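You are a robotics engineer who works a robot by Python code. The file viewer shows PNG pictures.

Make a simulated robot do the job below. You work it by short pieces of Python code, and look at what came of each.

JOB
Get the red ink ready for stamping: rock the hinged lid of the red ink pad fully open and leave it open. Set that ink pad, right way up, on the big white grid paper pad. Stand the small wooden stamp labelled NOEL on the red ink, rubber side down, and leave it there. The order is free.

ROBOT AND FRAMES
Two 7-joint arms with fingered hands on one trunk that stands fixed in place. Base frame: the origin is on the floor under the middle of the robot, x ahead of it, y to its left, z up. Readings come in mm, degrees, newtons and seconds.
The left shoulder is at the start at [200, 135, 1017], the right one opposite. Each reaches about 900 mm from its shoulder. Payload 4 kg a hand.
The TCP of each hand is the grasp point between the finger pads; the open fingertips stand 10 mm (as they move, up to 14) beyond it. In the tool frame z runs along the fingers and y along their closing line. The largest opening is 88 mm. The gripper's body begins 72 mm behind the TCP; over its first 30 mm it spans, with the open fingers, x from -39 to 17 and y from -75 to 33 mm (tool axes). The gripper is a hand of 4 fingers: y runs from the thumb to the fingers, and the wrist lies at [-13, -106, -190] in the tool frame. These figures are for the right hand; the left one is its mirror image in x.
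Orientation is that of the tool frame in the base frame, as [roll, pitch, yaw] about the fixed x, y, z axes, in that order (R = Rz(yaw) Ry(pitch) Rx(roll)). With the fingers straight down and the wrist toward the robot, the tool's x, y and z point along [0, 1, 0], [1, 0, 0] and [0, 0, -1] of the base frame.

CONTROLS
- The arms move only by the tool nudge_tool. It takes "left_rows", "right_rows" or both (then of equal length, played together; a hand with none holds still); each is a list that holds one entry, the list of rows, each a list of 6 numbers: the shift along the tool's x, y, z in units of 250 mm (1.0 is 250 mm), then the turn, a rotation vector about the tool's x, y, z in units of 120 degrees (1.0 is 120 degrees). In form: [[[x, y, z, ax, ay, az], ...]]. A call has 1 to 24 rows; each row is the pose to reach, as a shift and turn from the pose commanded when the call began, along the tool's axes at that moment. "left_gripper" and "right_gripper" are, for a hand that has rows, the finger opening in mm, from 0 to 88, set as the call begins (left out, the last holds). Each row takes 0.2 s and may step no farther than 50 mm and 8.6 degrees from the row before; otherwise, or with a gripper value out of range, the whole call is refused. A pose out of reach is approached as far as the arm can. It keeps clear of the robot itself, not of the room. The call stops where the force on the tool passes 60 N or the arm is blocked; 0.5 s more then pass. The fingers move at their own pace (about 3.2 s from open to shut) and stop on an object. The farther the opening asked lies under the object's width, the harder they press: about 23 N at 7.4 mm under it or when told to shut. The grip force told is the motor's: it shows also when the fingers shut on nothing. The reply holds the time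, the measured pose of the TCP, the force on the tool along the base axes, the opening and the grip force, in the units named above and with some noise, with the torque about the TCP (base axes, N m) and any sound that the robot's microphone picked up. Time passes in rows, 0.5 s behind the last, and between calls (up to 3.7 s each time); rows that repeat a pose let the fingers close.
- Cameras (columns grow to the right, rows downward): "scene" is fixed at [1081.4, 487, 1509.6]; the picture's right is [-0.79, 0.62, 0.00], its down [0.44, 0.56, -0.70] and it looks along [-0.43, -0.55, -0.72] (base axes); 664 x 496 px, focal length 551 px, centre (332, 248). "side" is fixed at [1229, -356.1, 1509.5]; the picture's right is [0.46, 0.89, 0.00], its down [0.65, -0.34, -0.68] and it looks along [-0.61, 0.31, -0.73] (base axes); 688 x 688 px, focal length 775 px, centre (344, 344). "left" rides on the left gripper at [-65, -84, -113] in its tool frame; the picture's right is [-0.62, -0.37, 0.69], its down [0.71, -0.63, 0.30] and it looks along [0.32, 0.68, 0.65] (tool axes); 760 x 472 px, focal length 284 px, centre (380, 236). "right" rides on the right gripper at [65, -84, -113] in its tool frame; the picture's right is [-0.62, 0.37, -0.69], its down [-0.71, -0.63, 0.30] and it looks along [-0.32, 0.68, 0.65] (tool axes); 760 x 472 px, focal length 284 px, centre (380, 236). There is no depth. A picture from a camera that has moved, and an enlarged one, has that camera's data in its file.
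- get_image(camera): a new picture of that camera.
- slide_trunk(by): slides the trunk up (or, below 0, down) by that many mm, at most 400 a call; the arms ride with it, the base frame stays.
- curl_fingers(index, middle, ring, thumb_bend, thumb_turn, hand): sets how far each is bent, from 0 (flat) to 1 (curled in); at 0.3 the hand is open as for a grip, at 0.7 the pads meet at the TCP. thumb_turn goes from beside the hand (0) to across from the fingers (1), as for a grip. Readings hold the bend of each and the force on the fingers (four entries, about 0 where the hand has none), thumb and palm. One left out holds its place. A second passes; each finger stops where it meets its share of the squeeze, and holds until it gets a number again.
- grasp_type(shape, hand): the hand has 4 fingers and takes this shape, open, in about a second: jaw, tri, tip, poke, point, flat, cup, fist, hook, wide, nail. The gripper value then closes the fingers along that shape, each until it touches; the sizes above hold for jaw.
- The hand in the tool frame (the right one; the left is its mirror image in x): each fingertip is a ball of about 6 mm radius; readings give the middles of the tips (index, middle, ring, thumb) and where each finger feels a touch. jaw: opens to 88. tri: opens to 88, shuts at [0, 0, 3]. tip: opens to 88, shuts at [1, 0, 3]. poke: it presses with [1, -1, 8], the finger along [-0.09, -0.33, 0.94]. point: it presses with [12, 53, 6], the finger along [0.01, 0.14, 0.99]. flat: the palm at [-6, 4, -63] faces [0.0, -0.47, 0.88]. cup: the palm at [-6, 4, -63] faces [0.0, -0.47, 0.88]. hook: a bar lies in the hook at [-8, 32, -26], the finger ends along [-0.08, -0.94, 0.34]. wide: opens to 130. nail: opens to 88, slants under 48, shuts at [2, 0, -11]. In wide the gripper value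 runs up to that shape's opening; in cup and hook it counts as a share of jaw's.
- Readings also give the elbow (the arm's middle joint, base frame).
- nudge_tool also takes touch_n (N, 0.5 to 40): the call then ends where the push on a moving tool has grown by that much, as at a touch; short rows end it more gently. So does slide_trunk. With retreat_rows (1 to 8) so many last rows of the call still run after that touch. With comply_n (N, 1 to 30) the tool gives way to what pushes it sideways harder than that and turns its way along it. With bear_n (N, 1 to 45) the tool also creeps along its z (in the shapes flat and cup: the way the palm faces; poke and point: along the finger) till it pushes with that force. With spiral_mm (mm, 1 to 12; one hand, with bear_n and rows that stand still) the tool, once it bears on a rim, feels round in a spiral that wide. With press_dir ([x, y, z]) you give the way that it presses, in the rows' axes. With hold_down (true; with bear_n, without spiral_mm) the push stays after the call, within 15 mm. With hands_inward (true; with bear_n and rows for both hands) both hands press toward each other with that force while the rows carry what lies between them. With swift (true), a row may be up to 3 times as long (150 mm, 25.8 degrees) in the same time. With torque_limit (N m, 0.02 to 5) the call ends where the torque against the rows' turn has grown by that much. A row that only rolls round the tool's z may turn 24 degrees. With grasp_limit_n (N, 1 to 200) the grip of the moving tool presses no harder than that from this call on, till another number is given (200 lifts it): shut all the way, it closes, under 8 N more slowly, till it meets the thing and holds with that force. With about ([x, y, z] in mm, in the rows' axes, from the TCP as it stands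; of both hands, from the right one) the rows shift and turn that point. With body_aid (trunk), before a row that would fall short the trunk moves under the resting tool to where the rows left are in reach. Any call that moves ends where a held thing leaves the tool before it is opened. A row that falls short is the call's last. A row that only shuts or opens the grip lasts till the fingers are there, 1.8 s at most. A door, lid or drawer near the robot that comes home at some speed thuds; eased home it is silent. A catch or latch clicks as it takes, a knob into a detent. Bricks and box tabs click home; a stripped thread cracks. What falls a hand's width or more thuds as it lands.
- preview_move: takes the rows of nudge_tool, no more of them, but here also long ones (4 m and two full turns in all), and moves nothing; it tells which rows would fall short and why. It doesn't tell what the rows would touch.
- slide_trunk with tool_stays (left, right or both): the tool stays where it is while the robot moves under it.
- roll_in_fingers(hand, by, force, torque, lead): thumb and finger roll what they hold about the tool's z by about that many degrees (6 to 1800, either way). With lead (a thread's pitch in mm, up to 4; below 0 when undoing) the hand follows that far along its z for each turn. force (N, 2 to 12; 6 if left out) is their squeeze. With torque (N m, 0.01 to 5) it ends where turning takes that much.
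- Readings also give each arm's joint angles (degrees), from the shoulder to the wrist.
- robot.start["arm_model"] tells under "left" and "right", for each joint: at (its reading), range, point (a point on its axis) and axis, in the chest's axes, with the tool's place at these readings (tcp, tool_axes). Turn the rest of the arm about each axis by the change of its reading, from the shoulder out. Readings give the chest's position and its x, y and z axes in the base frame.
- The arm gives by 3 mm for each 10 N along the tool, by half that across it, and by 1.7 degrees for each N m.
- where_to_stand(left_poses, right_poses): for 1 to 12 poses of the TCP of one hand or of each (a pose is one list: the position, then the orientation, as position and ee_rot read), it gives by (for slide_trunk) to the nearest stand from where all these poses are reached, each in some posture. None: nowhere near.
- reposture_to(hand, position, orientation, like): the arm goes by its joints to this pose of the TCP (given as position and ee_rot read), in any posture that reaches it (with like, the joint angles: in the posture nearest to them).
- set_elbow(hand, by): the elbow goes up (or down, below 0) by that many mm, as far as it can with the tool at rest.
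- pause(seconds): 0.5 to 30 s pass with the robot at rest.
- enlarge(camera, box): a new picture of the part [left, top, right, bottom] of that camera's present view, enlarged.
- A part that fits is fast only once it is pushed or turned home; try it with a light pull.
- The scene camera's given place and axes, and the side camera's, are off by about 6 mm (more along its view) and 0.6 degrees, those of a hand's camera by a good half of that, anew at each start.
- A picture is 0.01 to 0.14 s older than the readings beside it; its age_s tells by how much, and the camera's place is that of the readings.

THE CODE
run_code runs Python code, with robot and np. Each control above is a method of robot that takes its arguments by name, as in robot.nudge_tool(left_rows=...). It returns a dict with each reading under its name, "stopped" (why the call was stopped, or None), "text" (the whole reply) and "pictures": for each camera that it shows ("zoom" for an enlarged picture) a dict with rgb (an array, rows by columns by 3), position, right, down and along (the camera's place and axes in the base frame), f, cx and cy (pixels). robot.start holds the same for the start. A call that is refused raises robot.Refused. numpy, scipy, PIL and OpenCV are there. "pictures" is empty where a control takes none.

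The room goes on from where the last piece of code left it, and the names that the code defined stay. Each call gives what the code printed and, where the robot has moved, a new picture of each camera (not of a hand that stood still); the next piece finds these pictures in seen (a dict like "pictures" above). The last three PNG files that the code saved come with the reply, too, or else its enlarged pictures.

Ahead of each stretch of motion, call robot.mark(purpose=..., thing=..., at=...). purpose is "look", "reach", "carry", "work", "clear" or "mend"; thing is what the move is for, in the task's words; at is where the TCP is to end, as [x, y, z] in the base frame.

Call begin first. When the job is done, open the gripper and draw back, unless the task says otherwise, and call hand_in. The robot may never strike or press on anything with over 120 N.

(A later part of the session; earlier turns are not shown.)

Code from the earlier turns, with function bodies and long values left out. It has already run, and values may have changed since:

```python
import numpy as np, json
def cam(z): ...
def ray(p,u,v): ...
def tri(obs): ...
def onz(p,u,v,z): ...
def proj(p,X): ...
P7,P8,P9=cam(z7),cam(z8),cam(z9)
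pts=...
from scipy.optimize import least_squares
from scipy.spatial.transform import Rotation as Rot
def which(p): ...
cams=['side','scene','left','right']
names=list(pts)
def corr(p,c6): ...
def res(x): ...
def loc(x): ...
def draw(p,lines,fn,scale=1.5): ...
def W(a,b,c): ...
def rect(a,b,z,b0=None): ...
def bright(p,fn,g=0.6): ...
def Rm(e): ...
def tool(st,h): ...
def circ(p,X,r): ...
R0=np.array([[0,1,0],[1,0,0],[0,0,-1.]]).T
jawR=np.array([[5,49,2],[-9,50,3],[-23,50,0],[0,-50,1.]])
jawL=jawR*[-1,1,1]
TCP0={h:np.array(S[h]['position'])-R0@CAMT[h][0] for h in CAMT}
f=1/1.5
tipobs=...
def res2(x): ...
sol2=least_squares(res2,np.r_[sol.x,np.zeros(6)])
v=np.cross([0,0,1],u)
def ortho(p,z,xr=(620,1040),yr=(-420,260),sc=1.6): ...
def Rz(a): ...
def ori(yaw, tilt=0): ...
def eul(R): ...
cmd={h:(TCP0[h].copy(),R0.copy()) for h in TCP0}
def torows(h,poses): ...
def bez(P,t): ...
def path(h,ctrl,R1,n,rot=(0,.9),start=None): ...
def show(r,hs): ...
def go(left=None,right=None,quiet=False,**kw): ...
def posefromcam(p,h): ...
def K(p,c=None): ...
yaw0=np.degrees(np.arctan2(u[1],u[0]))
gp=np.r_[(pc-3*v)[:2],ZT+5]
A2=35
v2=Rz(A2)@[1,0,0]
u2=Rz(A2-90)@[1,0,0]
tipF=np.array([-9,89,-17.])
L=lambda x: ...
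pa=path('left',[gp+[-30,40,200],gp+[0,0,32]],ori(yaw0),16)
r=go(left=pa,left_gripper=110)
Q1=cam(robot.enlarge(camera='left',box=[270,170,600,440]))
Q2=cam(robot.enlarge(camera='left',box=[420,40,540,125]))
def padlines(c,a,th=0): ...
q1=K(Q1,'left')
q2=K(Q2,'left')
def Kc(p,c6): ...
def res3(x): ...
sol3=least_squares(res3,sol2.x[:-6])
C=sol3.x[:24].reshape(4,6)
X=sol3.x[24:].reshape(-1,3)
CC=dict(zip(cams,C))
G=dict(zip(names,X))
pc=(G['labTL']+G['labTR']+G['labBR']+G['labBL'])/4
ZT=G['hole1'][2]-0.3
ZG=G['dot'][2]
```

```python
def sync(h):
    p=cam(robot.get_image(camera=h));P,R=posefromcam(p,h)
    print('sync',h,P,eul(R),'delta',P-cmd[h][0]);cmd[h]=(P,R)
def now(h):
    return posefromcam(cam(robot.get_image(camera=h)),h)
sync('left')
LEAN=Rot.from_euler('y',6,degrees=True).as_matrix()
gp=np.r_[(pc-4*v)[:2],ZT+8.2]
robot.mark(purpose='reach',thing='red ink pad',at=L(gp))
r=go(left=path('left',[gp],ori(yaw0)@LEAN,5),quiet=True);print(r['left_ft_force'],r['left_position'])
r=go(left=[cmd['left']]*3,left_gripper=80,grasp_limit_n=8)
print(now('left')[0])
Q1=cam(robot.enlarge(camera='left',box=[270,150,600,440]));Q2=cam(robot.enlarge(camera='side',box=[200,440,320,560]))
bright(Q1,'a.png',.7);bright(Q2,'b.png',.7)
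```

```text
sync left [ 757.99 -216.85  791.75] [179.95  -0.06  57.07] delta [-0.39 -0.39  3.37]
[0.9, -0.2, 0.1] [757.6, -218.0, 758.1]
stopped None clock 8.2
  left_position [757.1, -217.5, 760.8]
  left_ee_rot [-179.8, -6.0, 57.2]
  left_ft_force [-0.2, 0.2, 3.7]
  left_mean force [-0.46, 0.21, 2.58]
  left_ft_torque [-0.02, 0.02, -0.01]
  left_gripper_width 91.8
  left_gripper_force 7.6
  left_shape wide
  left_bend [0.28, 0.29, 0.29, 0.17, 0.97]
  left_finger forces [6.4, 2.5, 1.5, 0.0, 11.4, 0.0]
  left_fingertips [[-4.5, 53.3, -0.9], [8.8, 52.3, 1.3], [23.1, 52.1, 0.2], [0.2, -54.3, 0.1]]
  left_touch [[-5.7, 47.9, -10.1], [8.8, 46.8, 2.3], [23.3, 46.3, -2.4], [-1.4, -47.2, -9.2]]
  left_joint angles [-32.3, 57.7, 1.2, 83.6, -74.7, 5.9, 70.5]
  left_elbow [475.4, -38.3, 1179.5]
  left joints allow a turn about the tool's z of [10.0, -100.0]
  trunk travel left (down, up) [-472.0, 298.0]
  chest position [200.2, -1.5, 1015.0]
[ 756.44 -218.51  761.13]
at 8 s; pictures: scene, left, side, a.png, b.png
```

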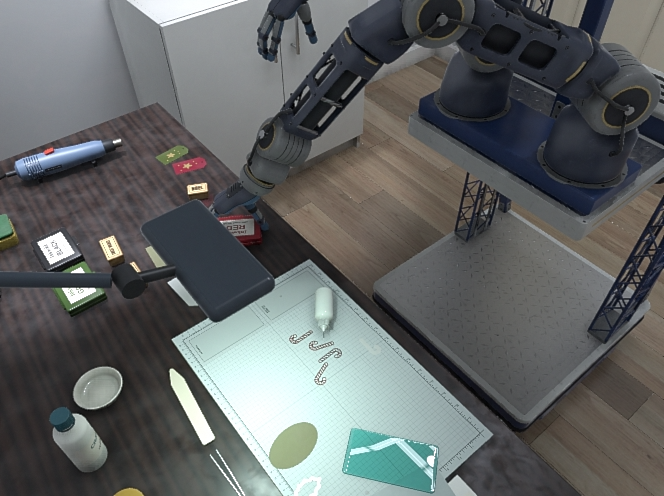

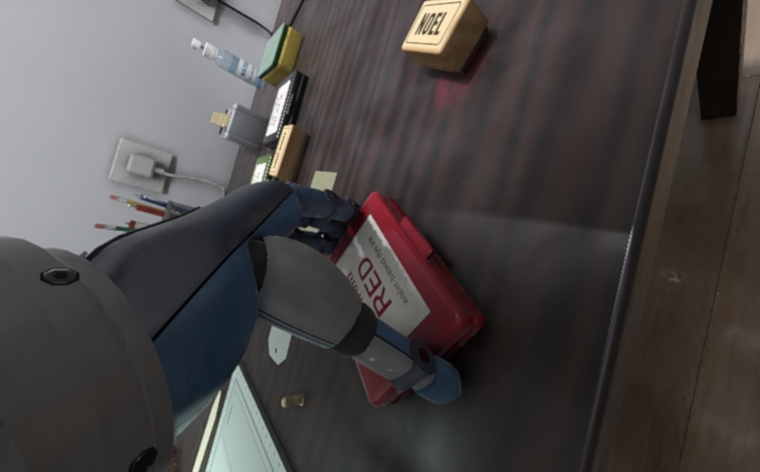

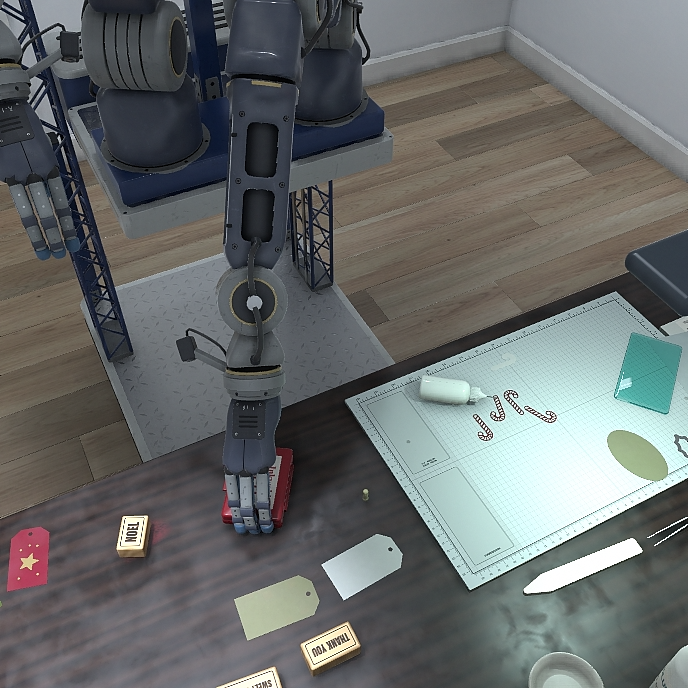

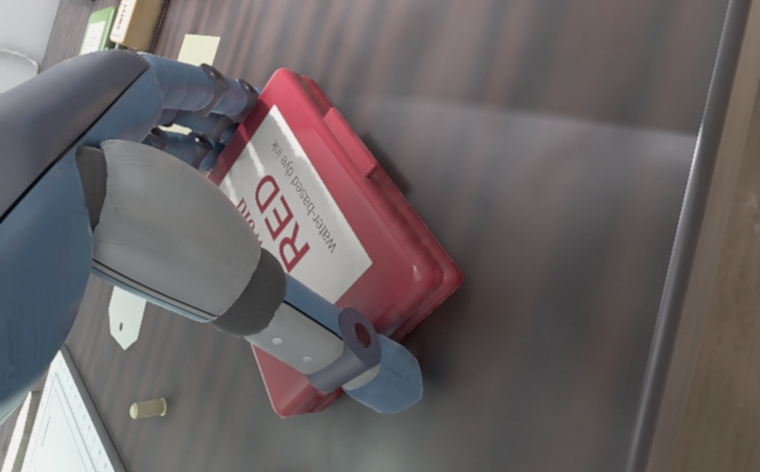

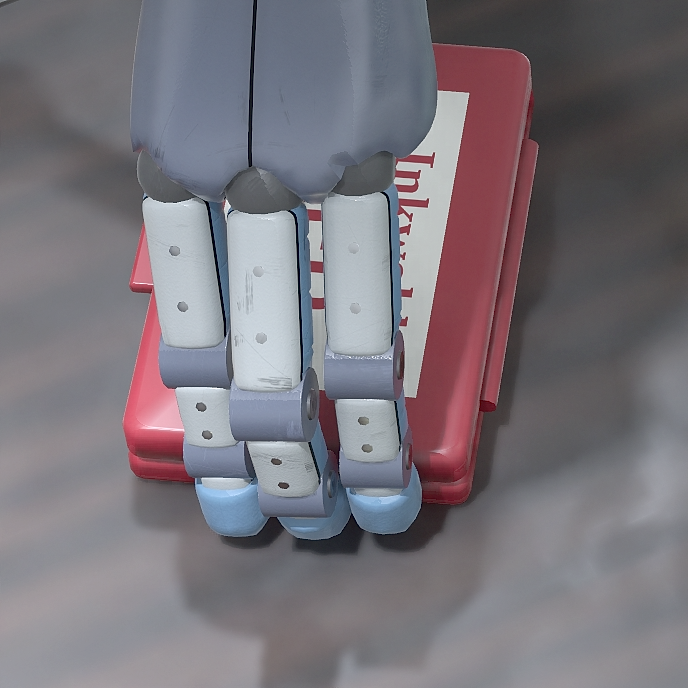

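```python
dest=np.array([858,1,ZG])
tp=dest-4*v2+[0,0,8.2]
robot.mark(purpose='carry',thing='red ink pad',at=L(tp))
pa=path('left',[gp+[0,0,75],tp+[0,0,70],tp+[0,0,5]],ori(A2-90)@LEAN,16,rot=(.12,.88))
r=go(left=pa,quiet=True);print(r['left_ft_force'],r['left_position'],r['left_finger forces'])
if not r['stopped']:
    r=go(left=[(tp+[0,0,d],cmd['left'][1]) for d in(3,1.5,0,-1,-2)],touch_n=1.5)
print(now('left')[0])
Q1=cam(robot.enlarge(camera='left',box=[270,150,600,440]));Q2=cam(robot.enlarge(camera='side',box=[410,400,550,540]))
bright(Q1,'a.png',.8);bright(Q2,'b.png',.8)
```

```text
[-0.4, 0.2, 0.1] [854.2, -1.6, 768.5] [6.0, 2.9, 1.9, 0.0, 10.3, 0.1]
stopped stopped in row 3 (left hand): the force on the tool changed by as much as was asked; the commanded pose now lies on the row's line, as far along as the tool got clock 13.0
  left_position [852.3, -0.9, 765.7]
  left_ee_rot [-179.8, -5.8, 35.1]
  left_ft_force [-0.1, -0.4, 0.9]
  left_ft_torque [-0.05, 0.03, 0.04]
  left_gripper_width 90.9
  left_gripper_force 8.0
  left_shape wide
  left_bend [0.28, 0.29, 0.29, 0.17, 0.97]
  left_finger forces [6.5, 3.1, 1.9, 0.0, 10.0, 0.1]
  left_fingertips [[-5.1, 54.1, -0.1], [9.5, 51.7, 3.0], [23.1, 52.1, 0.2], [-0.4, -53.3, -0.3]]
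  left_touch [[-5.9, 48.5, -8.8], [8.9, 47.0, 1.4], [23.1, 47.6, -2.6], [-0.5, -47.6, -8.3]]
  left_joint angles [23.7, 77.1, 58.9, 73.2, -58.8, 28.5, -21.6]
  left_elbow [538.4, 246.2, 1077.9]
  left joints allow a turn about the tool's z of [50.0, -10.0]
  trunk travel left (down, up) [-472.0, 298.0]
  chest position [200.4, -1.2, 1015.3]
  stopped in row 3 (left hand) the force on the tool changed by as much as was asked; the commanded pose now lies on the row's line, as far along as the tool got
[851.67  -0.57 767.31]
at 13 s; pictures: scene, left, side, a.png, b.png
```

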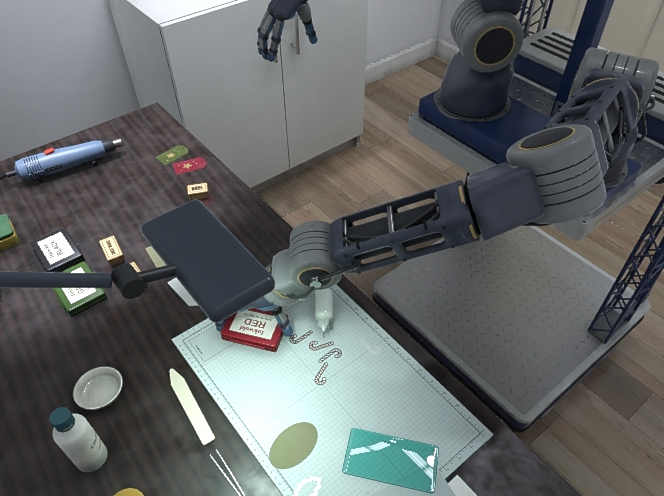

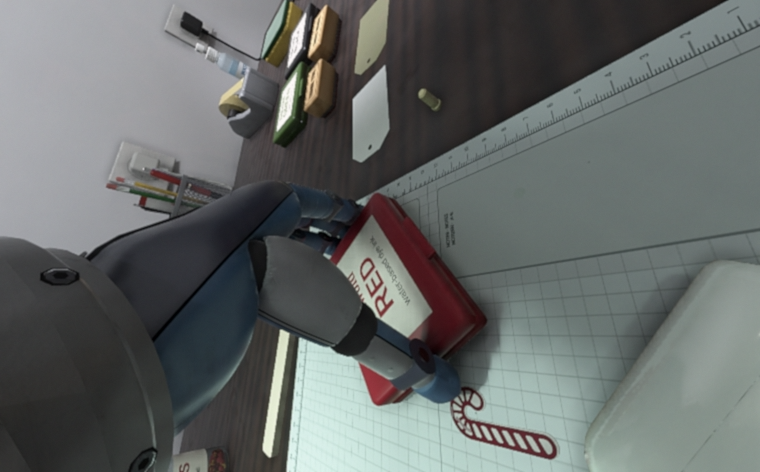

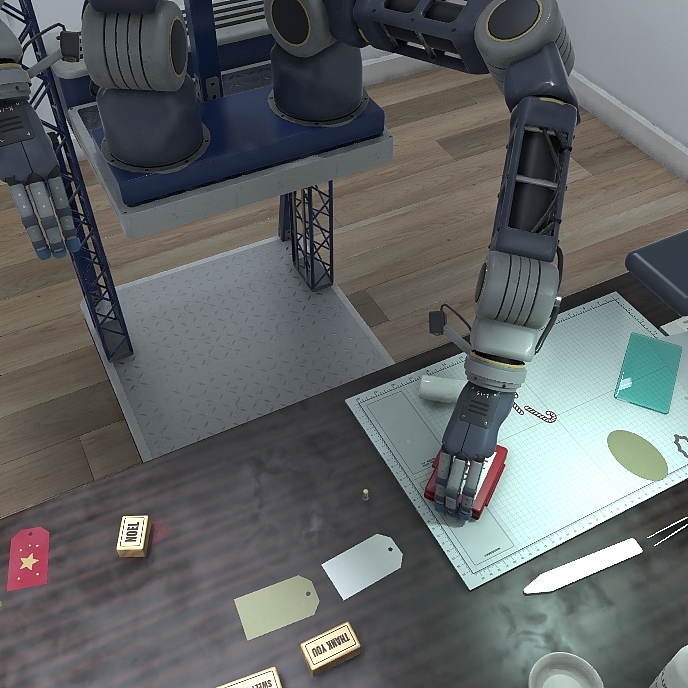

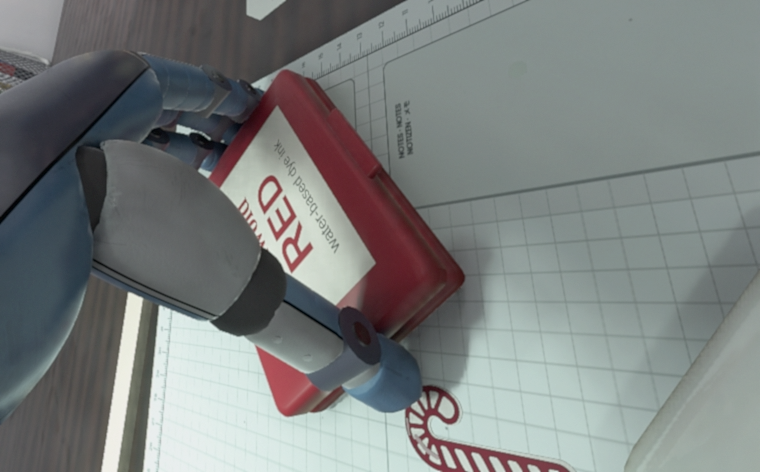

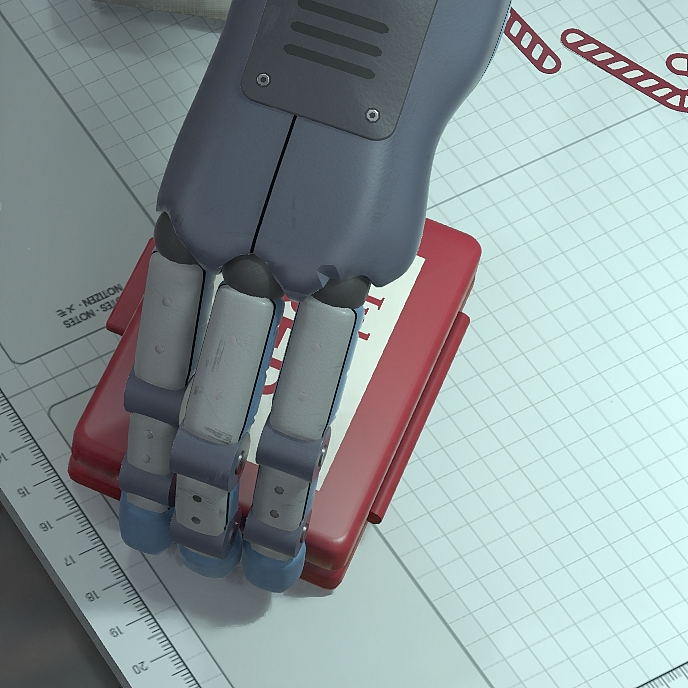

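```python
def Z(c,box):
    p=cam(robot.enlarge(camera=c,box=[int(b) for b in box]));p['cam']=c;return Kc(p,CC[c])
def ZA(c,X,half):
    p=cam(robot.get_image(camera=c));p['cam']=c;p=Kc(p,CC[c]);m=proj(p,X)
    Hh,Ww=p['rgb'].shape[:2];hh=half*p['f']/((np.array(X)-p['position'])@p['along']);hh=min(hh,Hh/2);hw=hh*Ww/Hh
    m=np.clip(m,[hw,hh],[Ww-hw,Hh-hh])
    return Z(c,[m[0]-hw,m[1]-hh,m[0]+hw,m[1]+hh])
q1=K(Q1,'left');q2=K(Q2,'side')
h1_=onz(q2,374,519,ZG+9.3);h2_=onz(q2,464,317,ZG+9.3);tl=onz(q2,424,259,ZG+18.5)
d=h1_-h2_;A3=np.degrees(np.arctan2(d[1],d[0]))+90
print(h1_,h2_,A3,np.linalg.norm(d));print((h1_+h2_)/2-34.5*v2, tl+35.1*u2-22*v2)
br=onz(q1,277,106,ZG+18.5);bl=onz(q1,376,263,ZG+18.5);print((br+bl)/2+22*v2,np.linalg.norm(br-bl),np.degrees(np.arctan2(*(br-bl)[[1,0]]))+90)
c3=np.r_[((h1_+h2_)/2-34.5*v2)[:2],ZG]
R=ori(A2,13)
robot.mark(purpose='reach',thing='tab of the red ink pad lid',at=L(c3-39*v2+[0,0,6.5]-R@tipF))
r=robot.grasp_type(shape='flat',hand='right');show(r,['right'])
q3=Z('scene',[205,290,305,365]);draw(q3,padlines(c3,A2),'a.png')
q4=Z('scene',[210,0,330,90]);bright(q4,'b.png')
q5=Z('side',[0,100,170,270]);bright(q5,'c.png')
```

```text
[901.6   -4.24 766.83] [866.52  45.09 766.83] 35.421657875083476 60.53608346873184
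[855.8    0.64 766.83] [855.57  -0.05 776.03]
[853.32   2.24 776.03] 68.92963923503463 35.96634912502275
stopped None clock 13.9
  right_position [533.4, -320.8, 1017.7]
  right_ee_rot [-179.8, 0.0, 89.9]
  right_ft_force [0.0, 0.1, 0.6]
  right_ft_torque [-0.02, -0.02, 0.0]
  right_gripper_width 0.2
  right_gripper_force 0.1
  right_shape flat
  right_bend [0.04, 0.02, 0.04, 0.34, 0.21]
  right_finger forces [0.1, 0.1, 0.0, 0.0, 0.0, 0.0]
  right_fingertips [[9.0, 76.4, -14.9], [-9.1, 88.2, -14.0], [-26.6, 78.0, -16.7], [41.2, 42.4, -38.5]]
  right_joint angles [32.9, -1.8, -8.2, 130.1, 48.2, 31.6, -78.6]
  right_elbow [221.8, -153.6, 1382.3]
  trunk travel left (down, up) [-472.0, 298.0]
  chest position [200.4, -1.2, 1015.3]
at 14 s; pictures: scene, right, side, a.png, b.png, c.png
```

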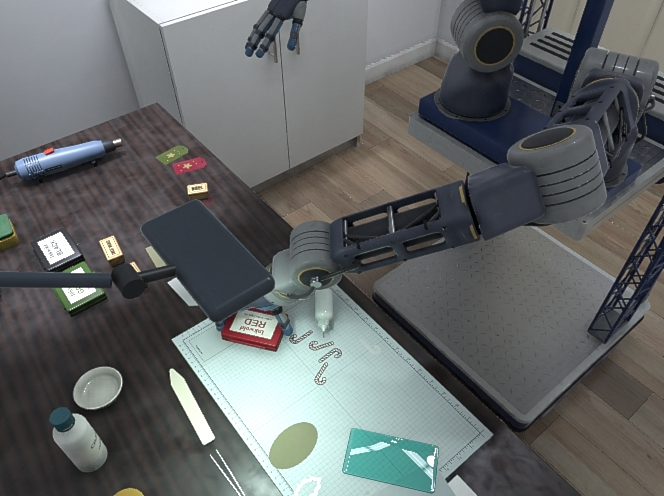

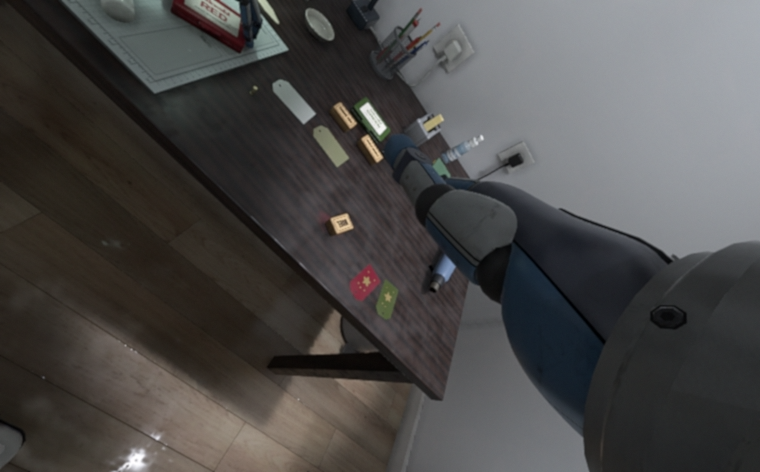

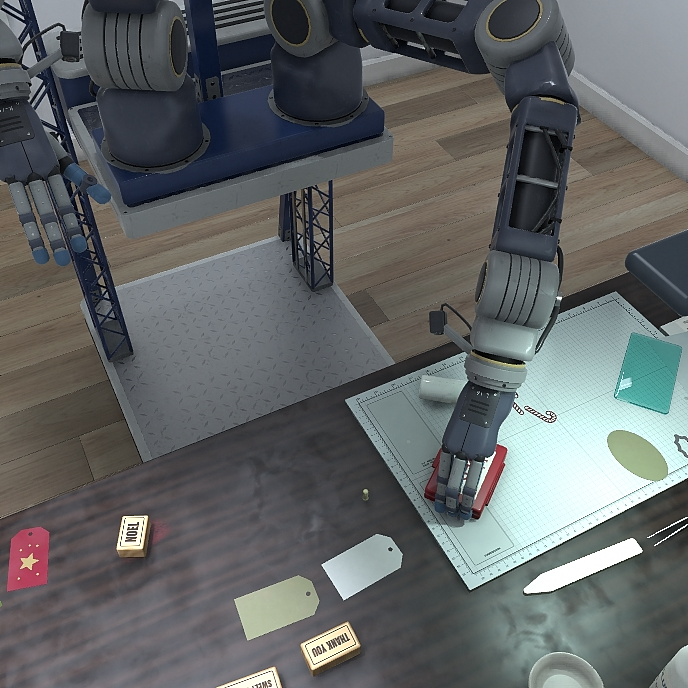

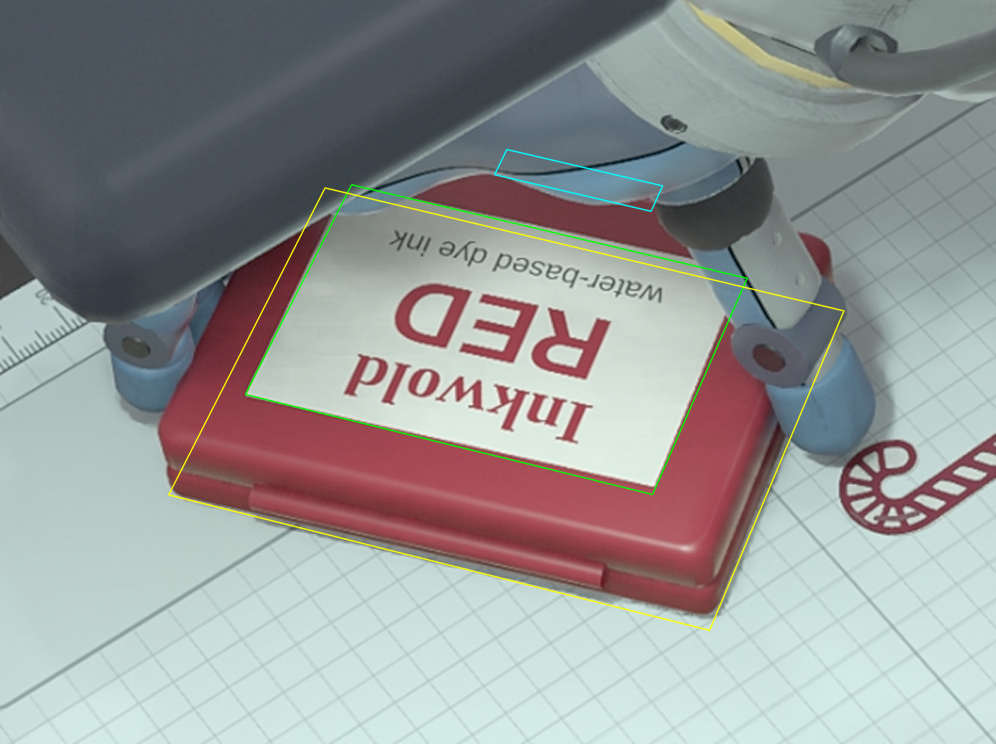

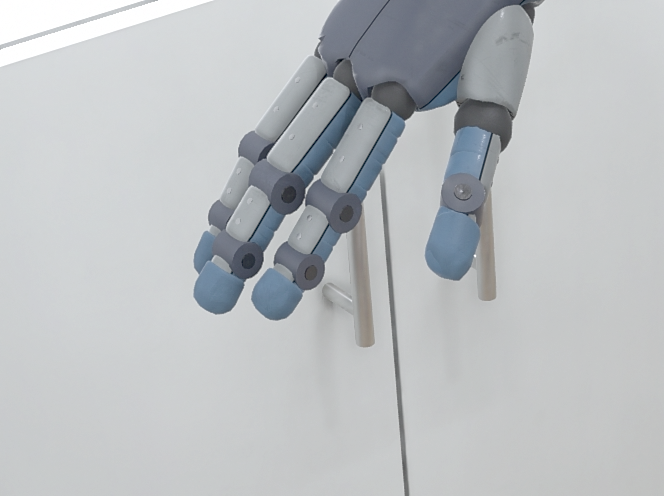

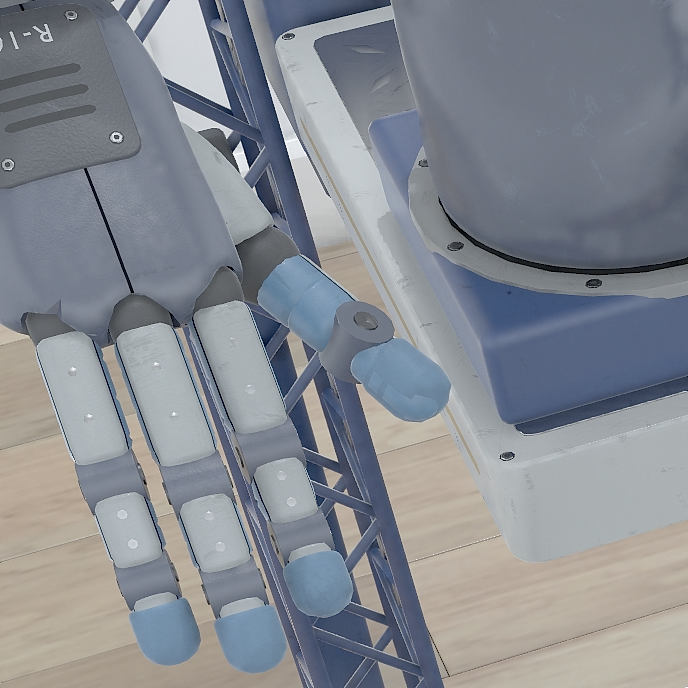

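```python
c3=np.array([855.2,0.5,ZG]);A3=35.4
v3=Rz(A3)@[1,0,0];u3=Rz(A3-90)@[1,0,0]
def loc3(x): return np.array([(x-c3)@u3,(x-c3)@v3,x[2]-ZG])
def W3(a,b,z): return c3+a*u3+b*v3+[0,0,z]
k7=K(P7,'side')
for q in((313,38),(304,97),(420,55),(415,115)): print('bottle',loc3(onz(k7,*q,ZG+16)))
tipF=np.array([-9.1,88.4,-14.3]);tipsF=np.array([[9,76.4,-14.9],tipF,[-26.6,78,-16.7],[41.2,42.4,-38.5]])
def oriF(t,roll=3): return ori(A3,t)@Rot.from_euler('y',roll,degrees=True).as_matrix()
RF=oriF(10)
def FP(a,b,z,R): return (W3(a,b,z)-R@tipF,R)
p,_=FP(3,-39,6.3,RF)
for t in list(tipsF)+[np.array([65,-84,-113]),np.array([-13,-106,-190])]:print(loc3(p+RF@t))
pre=FP(3,-53,12,RF)[0]
pa=path('right',[pre-70*v3+[0,0,130],pre-40*v3+[0,0,35],pre],RF,16,rot=(0,.85))
print(robot.preview_move(right_rows=torows('right',pa+[(p,RF),FP(3,-38,22,RF)]))['text'])
```

```text
bottle [-105.53  -99.48   16.  ]
bottle [-69.35 -88.59  16.  ]
bottle [-119.5   -48.85   16.  ]
bottle [-83.53 -37.45  16.  ]
[-15.04 -51.09   5.74]
[  3.  -39.    6.3]
[ 20.6  -49.5    5.95]
[-45.96 -88.95  24.7 ]
[ -65.83 -226.57   77.25]
[  16.09 -260.88  145.14]
every row is in reach
right fingertips at the last pose, as now bent (base frame): [[805.0, -17.0, 780.0], [825.0, -25.0, 780.0], [828.0, -44.0, 780.0], [757.0, -13.0, 799.0]]
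at 14 s; pictures: scene, side
```

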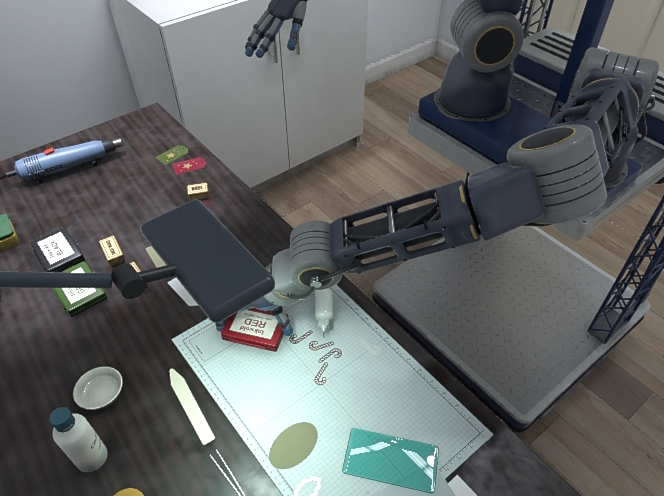

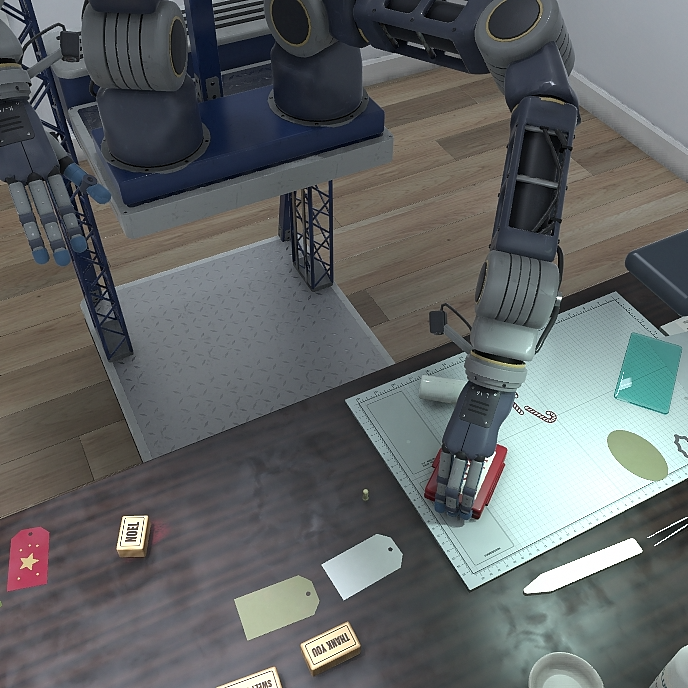

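```python
sync('right')
pre=FP(3,-51,11,RF)[0]
pa=path('right',[pre-70*v3+[0,0,130],pre-40*v3+[0,0,35],pre],RF,16,rot=(0,.85))
r=go(right=pa)
def tipnow():
    P,R=now('right');return loc3(P+R@tipF)
def tipread(r):
    P,R=tool(r,'right');return np.array([loc3(P+R@np.array(t)) for t in r['right_fingertips']])
print(tipnow(),tipread(r))
def look(th=0,cams_=('side','left','right'),half=45,ctr=(0,-42,10),ov=True):
    P,R=now('right');out=[]
    for c,fn in zip(cams_,('a.png','b.png','c.png')):
        q=ZA(c,W3(*ctr),half);out.append(q)
        draw(q,(padlines(c3,A3,th)+[(circ(q,P+R@t,6),(255,128,0)) for t in tipsF[:3]]) if ov else [],fn)
    return out
qs=look()
```

```text
sync right [ 531.23 -320.1  1017.86] [-179.9    -0.     89.93] delta [-0.17  0.2   0.16]
stopped None clock 18.1
  right_position [740.0, -71.9, 742.0]
  right_ee_rot [169.9, -3.0, 125.8]
  right_ft_force [0.0, 0.6, 0.8]
  right_ft_torque [0.02, -0.02, -0.03]
  right_gripper_width 0.2
  right_gripper_force 0.0
  right_shape flat
  right_bend [0.02, 0.0, 0.01, 0.32, 0.0]
  right_finger forces [0.0, 0.0, 0.0, 0.0, 0.1, 0.0]
  right_fingertips [[8.7, 78.2, -17.0], [-9.0, 88.8, -15.7], [-27.7, 81.6, -20.2], [33.6, 47.1, -39.5]]
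  right_joint angles [8.8, 53.1, 5.5, 109.6, 122.3, 32.6, -159.3]
  right_elbow [505.7, -181.2, 1204.0]
  right joints allow a turn about the tool's z of [120.0, -180.0]
  trunk travel left (down, up) [-472.0, 298.0]
  chest position [201.6, -0.2, 1016.2]
[  1.66 -51.94  12.57] [[-15.33 -61.89  15.34]
 [  2.3  -51.1   14.99]
 [ 21.2  -58.85  17.17]
 [-39.08 -96.62  33.31]]
at 18 s; pictures: scene, right, side, a.png, b.png, c.png
```

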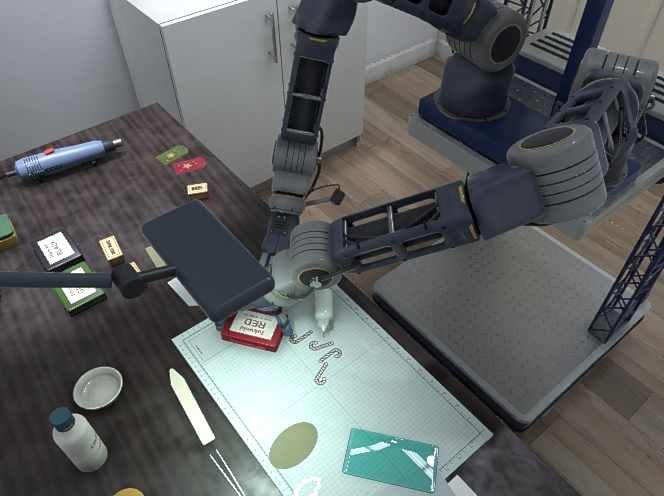

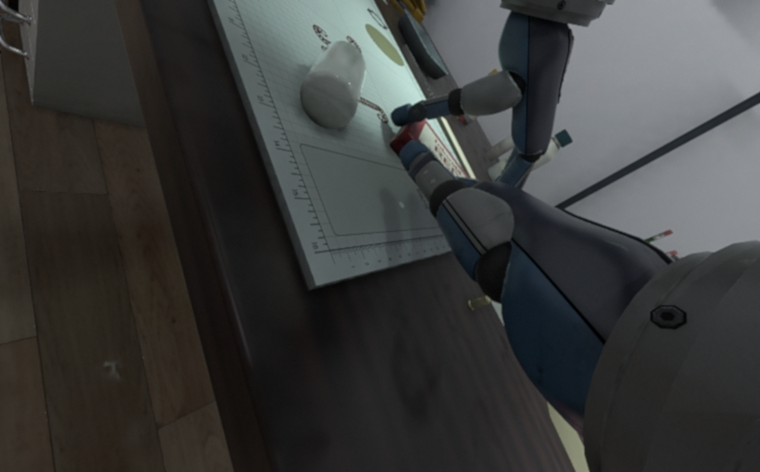

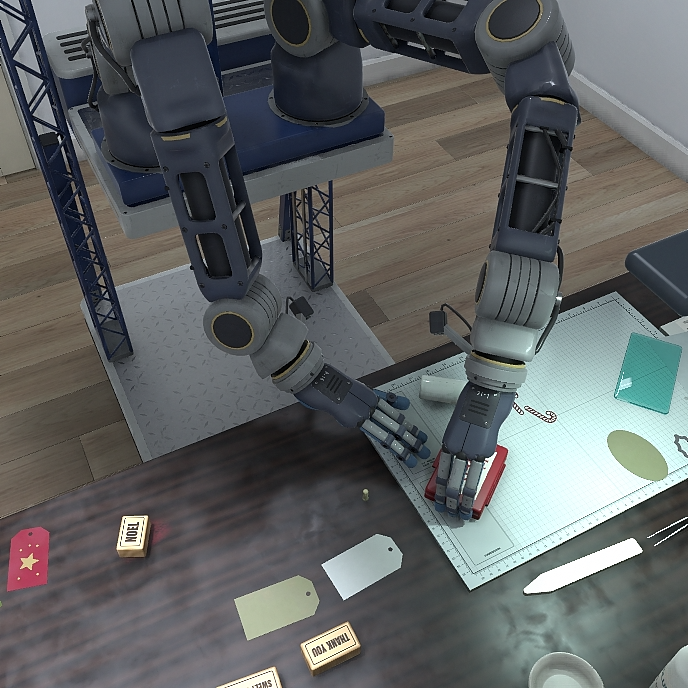

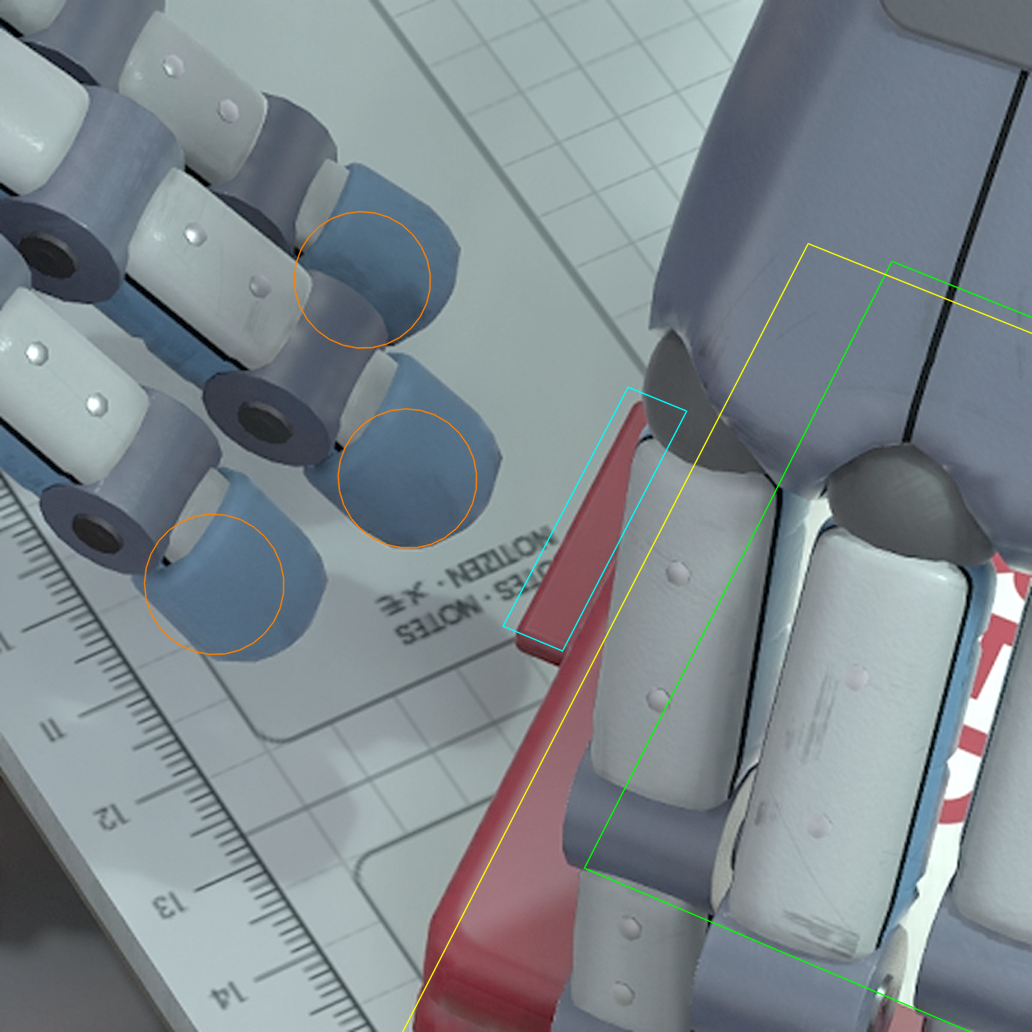

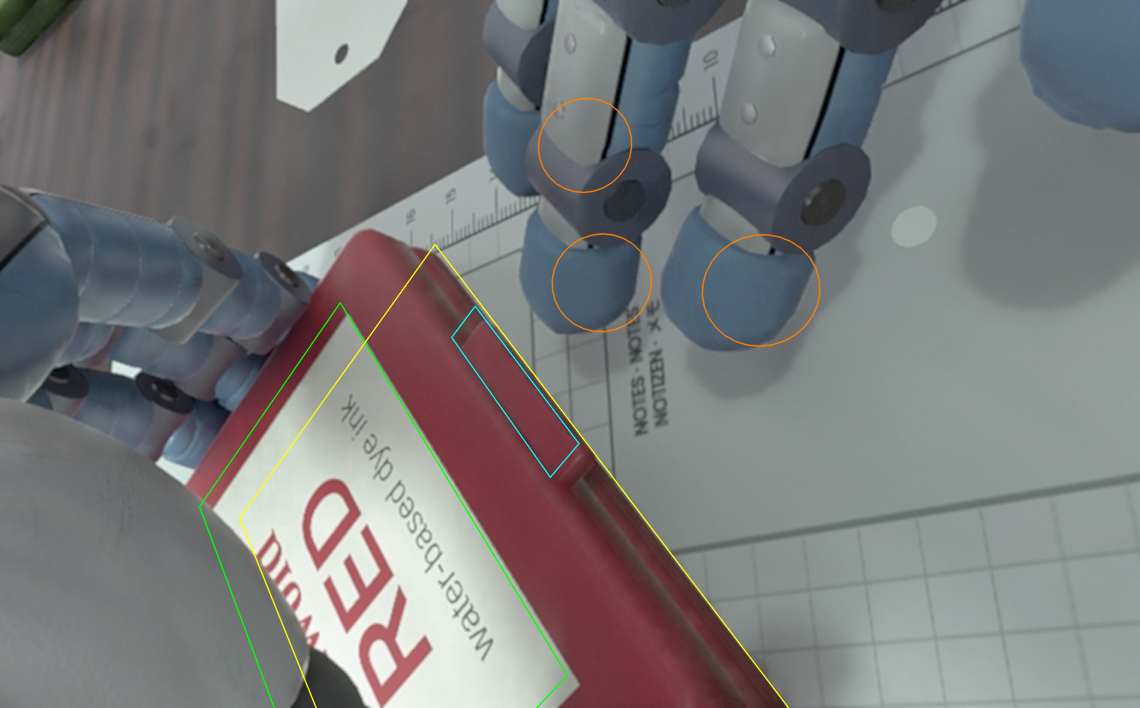

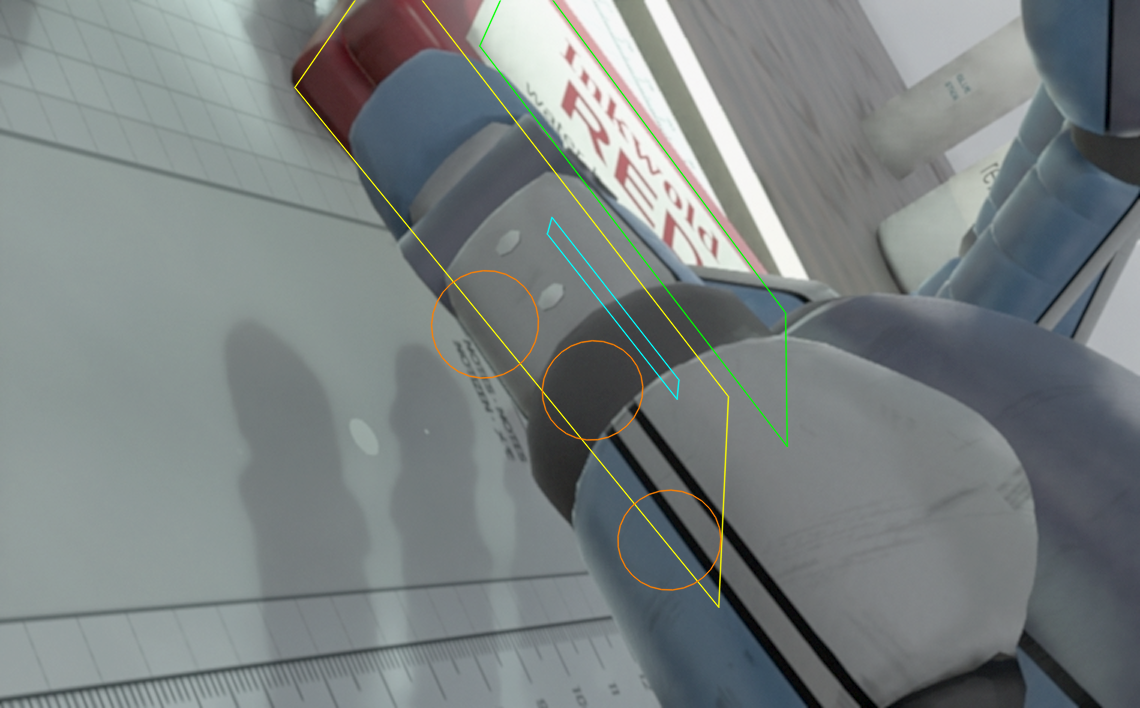

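```python
tipF=np.array([-9,88.8,-15.7]);tipsF=np.array([[8.7,78.2,-17],tipF,[-27.7,81.6,-20.2],[33.6,47.1,-39.5]])
sync('right')
def rel(h,ds):
    p,R=cmd[h];return [(p+a*u3+b*v3+[0,0,z],R) for a,b,z in ds]
r=go(right=rel('right',[(0,2,-3),(0,4,-6),(0,4.5,-7.5),(0,5,-9),(0,5,-10)]),touch_n=1.5,quiet=True)
print(r['right_ft_force'],r['right_finger forces'],r.get('right_touch'));print(tipnow(),tipread(r))
qs=look(cams_=('side','left'),half=30)
```

```text
sync right [739.05 -71.79 741.09] [169.94  -2.95 125.8 ] delta [-1.61  0.72  1.5 ]
[0.5, 0.2, 0.2] [0.1, 0.0, 0.0, 0.1, 0.1, 0.0] None
[  1.97 -46.38   4.78] [[-14.26 -56.34   4.31]
 [  3.37 -45.56   3.94]
 [ 22.27 -53.3    6.14]
 [-38.   -91.05  22.34]]
at 19 s; pictures: scene, right, side, a.png, b.png
```

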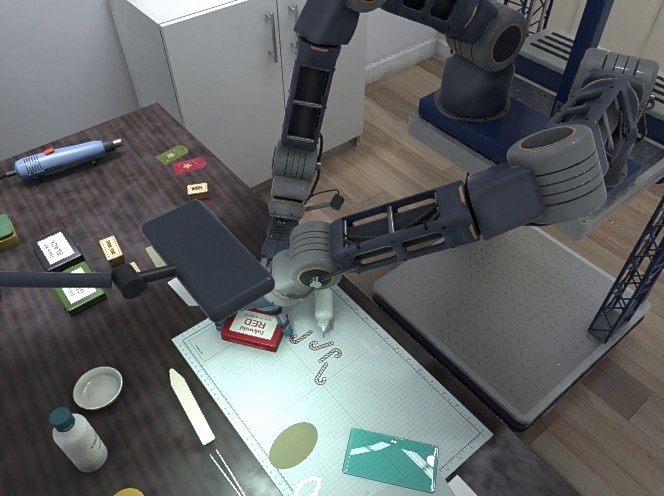

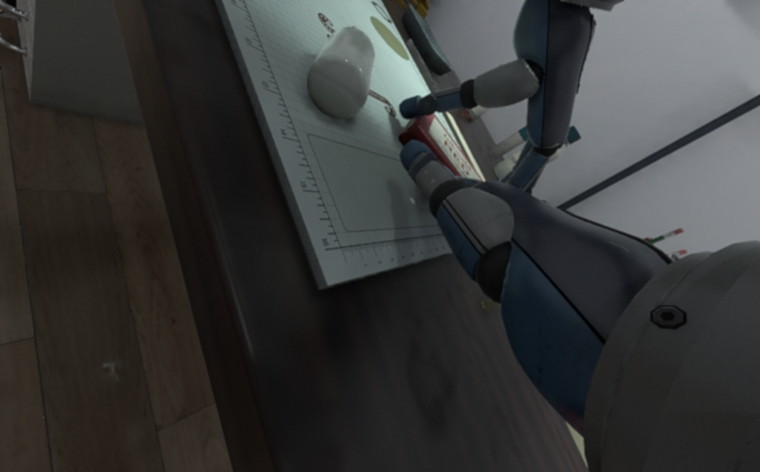

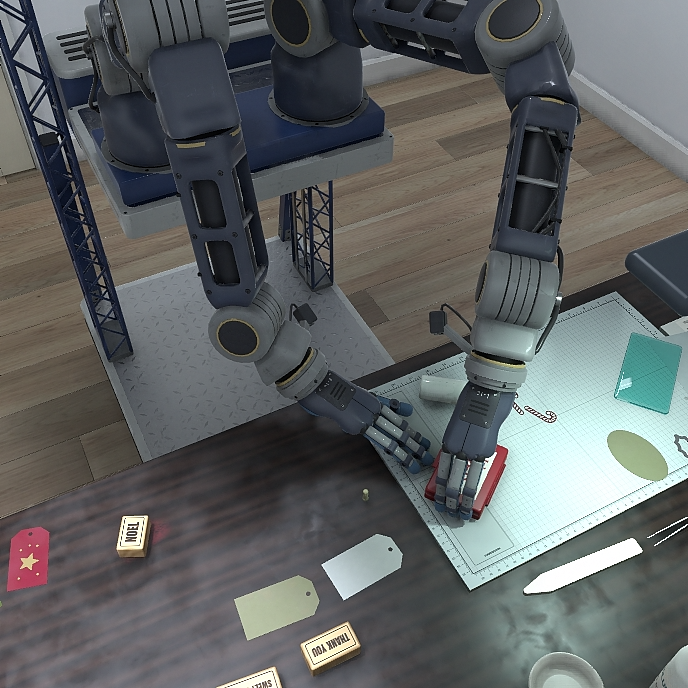

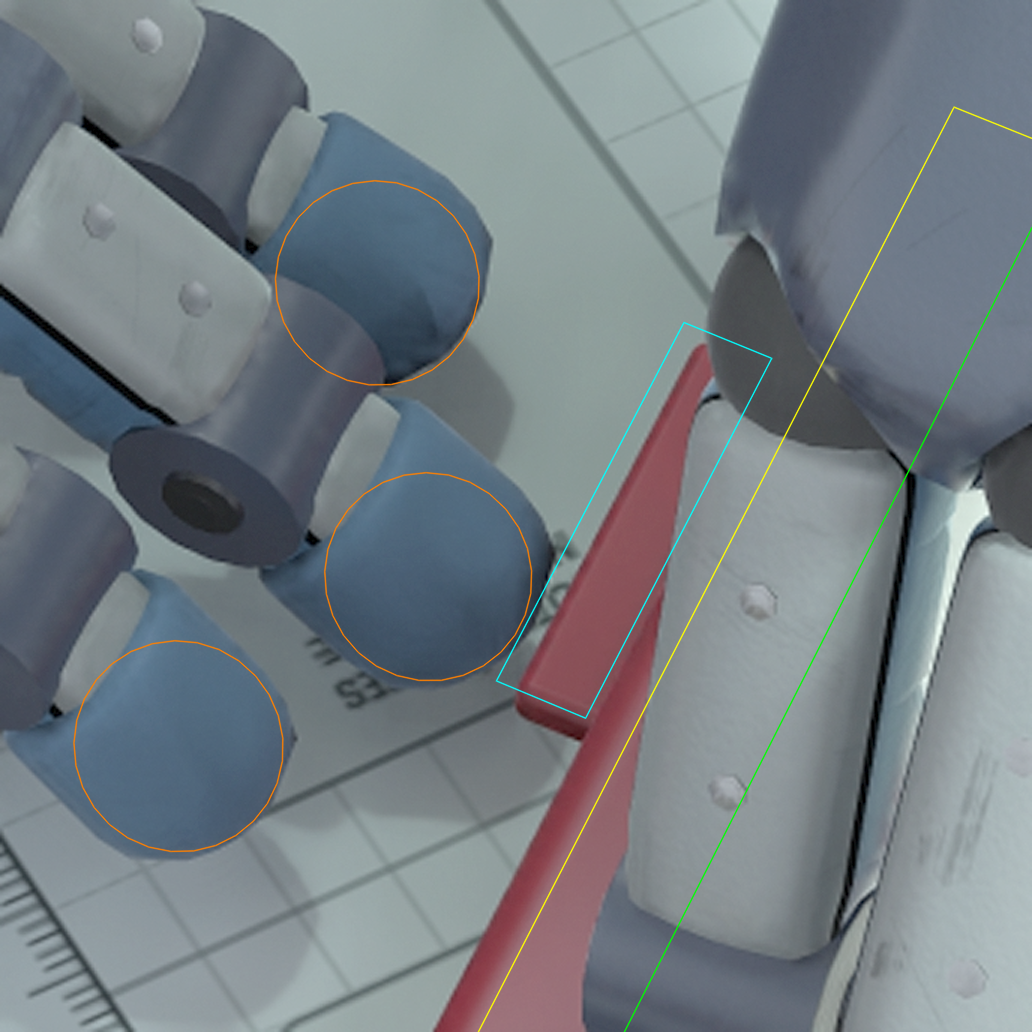

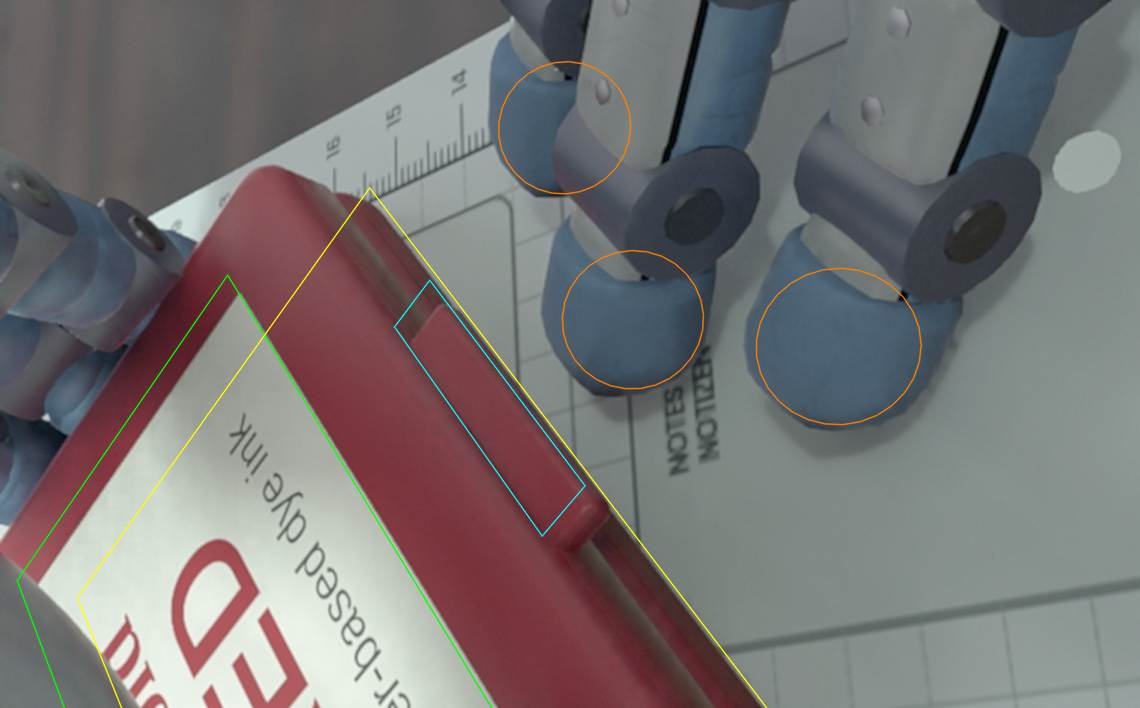

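```python
r=go(right=rel('right',[(-.5,3,-.2),(-1,5.5,-.3),(-1,7.5,-.3),(-1,9,-.3),(-1,10,-.3)]),touch_n=1.5,quiet=True)
print(r['right_ft_force'],r['right_finger forces'],r.get('right_touch'),r['left_finger forces']);print(tipnow(),tipread(r))
qs=look(cams_=('side','left'),half=30)
```

```text
stopped stopped in row 5 (right hand): the force on the tool changed by as much as was asked; the commanded pose now lies on the row's line, as far along as the tool got clock 21.0
  right_position [751.1, -65.3, 730.6]
  right_ee_rot [169.9, -3.0, 125.8]
  right_ft_force [-0.2, -0.2, 0.3]
  right_ft_torque [0.0, -0.06, -0.02]
  right_gripper_width 0.2
  right_gripper_force 0.1
  right_shape flat
  right_bend [0.01, 0.0, 0.01, 0.32, 0.0]
  right_finger forces [0.1, 0.2, 0.1, 0.0, 0.0, 0.0]
  right_fingertips [[8.7, 78.2, -17.0], [-9.0, 88.8, -15.7], [-27.7, 81.6, -20.2], [33.6, 47.1, -39.5]]
  right_joint angles [5.3, 55.1, 2.4, 106.9, 122.5, 33.9, -156.9]
  right_elbow [516.1, -160.9, 1195.1]
  right joints allow a turn about the tool's z of [100.0, -170.0]
  trunk travel left (down, up) [-472.0, 298.0]
  chest position [201.6, -0.2, 1016.0]
  stopped in row 5 (right hand) the force on the tool changed by as much as was asked; the commanded pose now lies on the row's line, as far along as the tool got
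[-0.2, -0.2, 0.3] [0.1, 0.2, 0.1, 0.0, 0.0, 0.0] None [5.8, 3.2, 1.7, 0.1, 9.4, 0.1]
[  1.03 -38.62   2.79] [[-14.28 -49.02   3.94]
 [  3.35 -38.23   3.59]
 [ 22.25 -45.97   5.77]
 [-38.03 -83.75  21.91]]
at 21 s; pictures: scene, right, side, a.png, b.png
```

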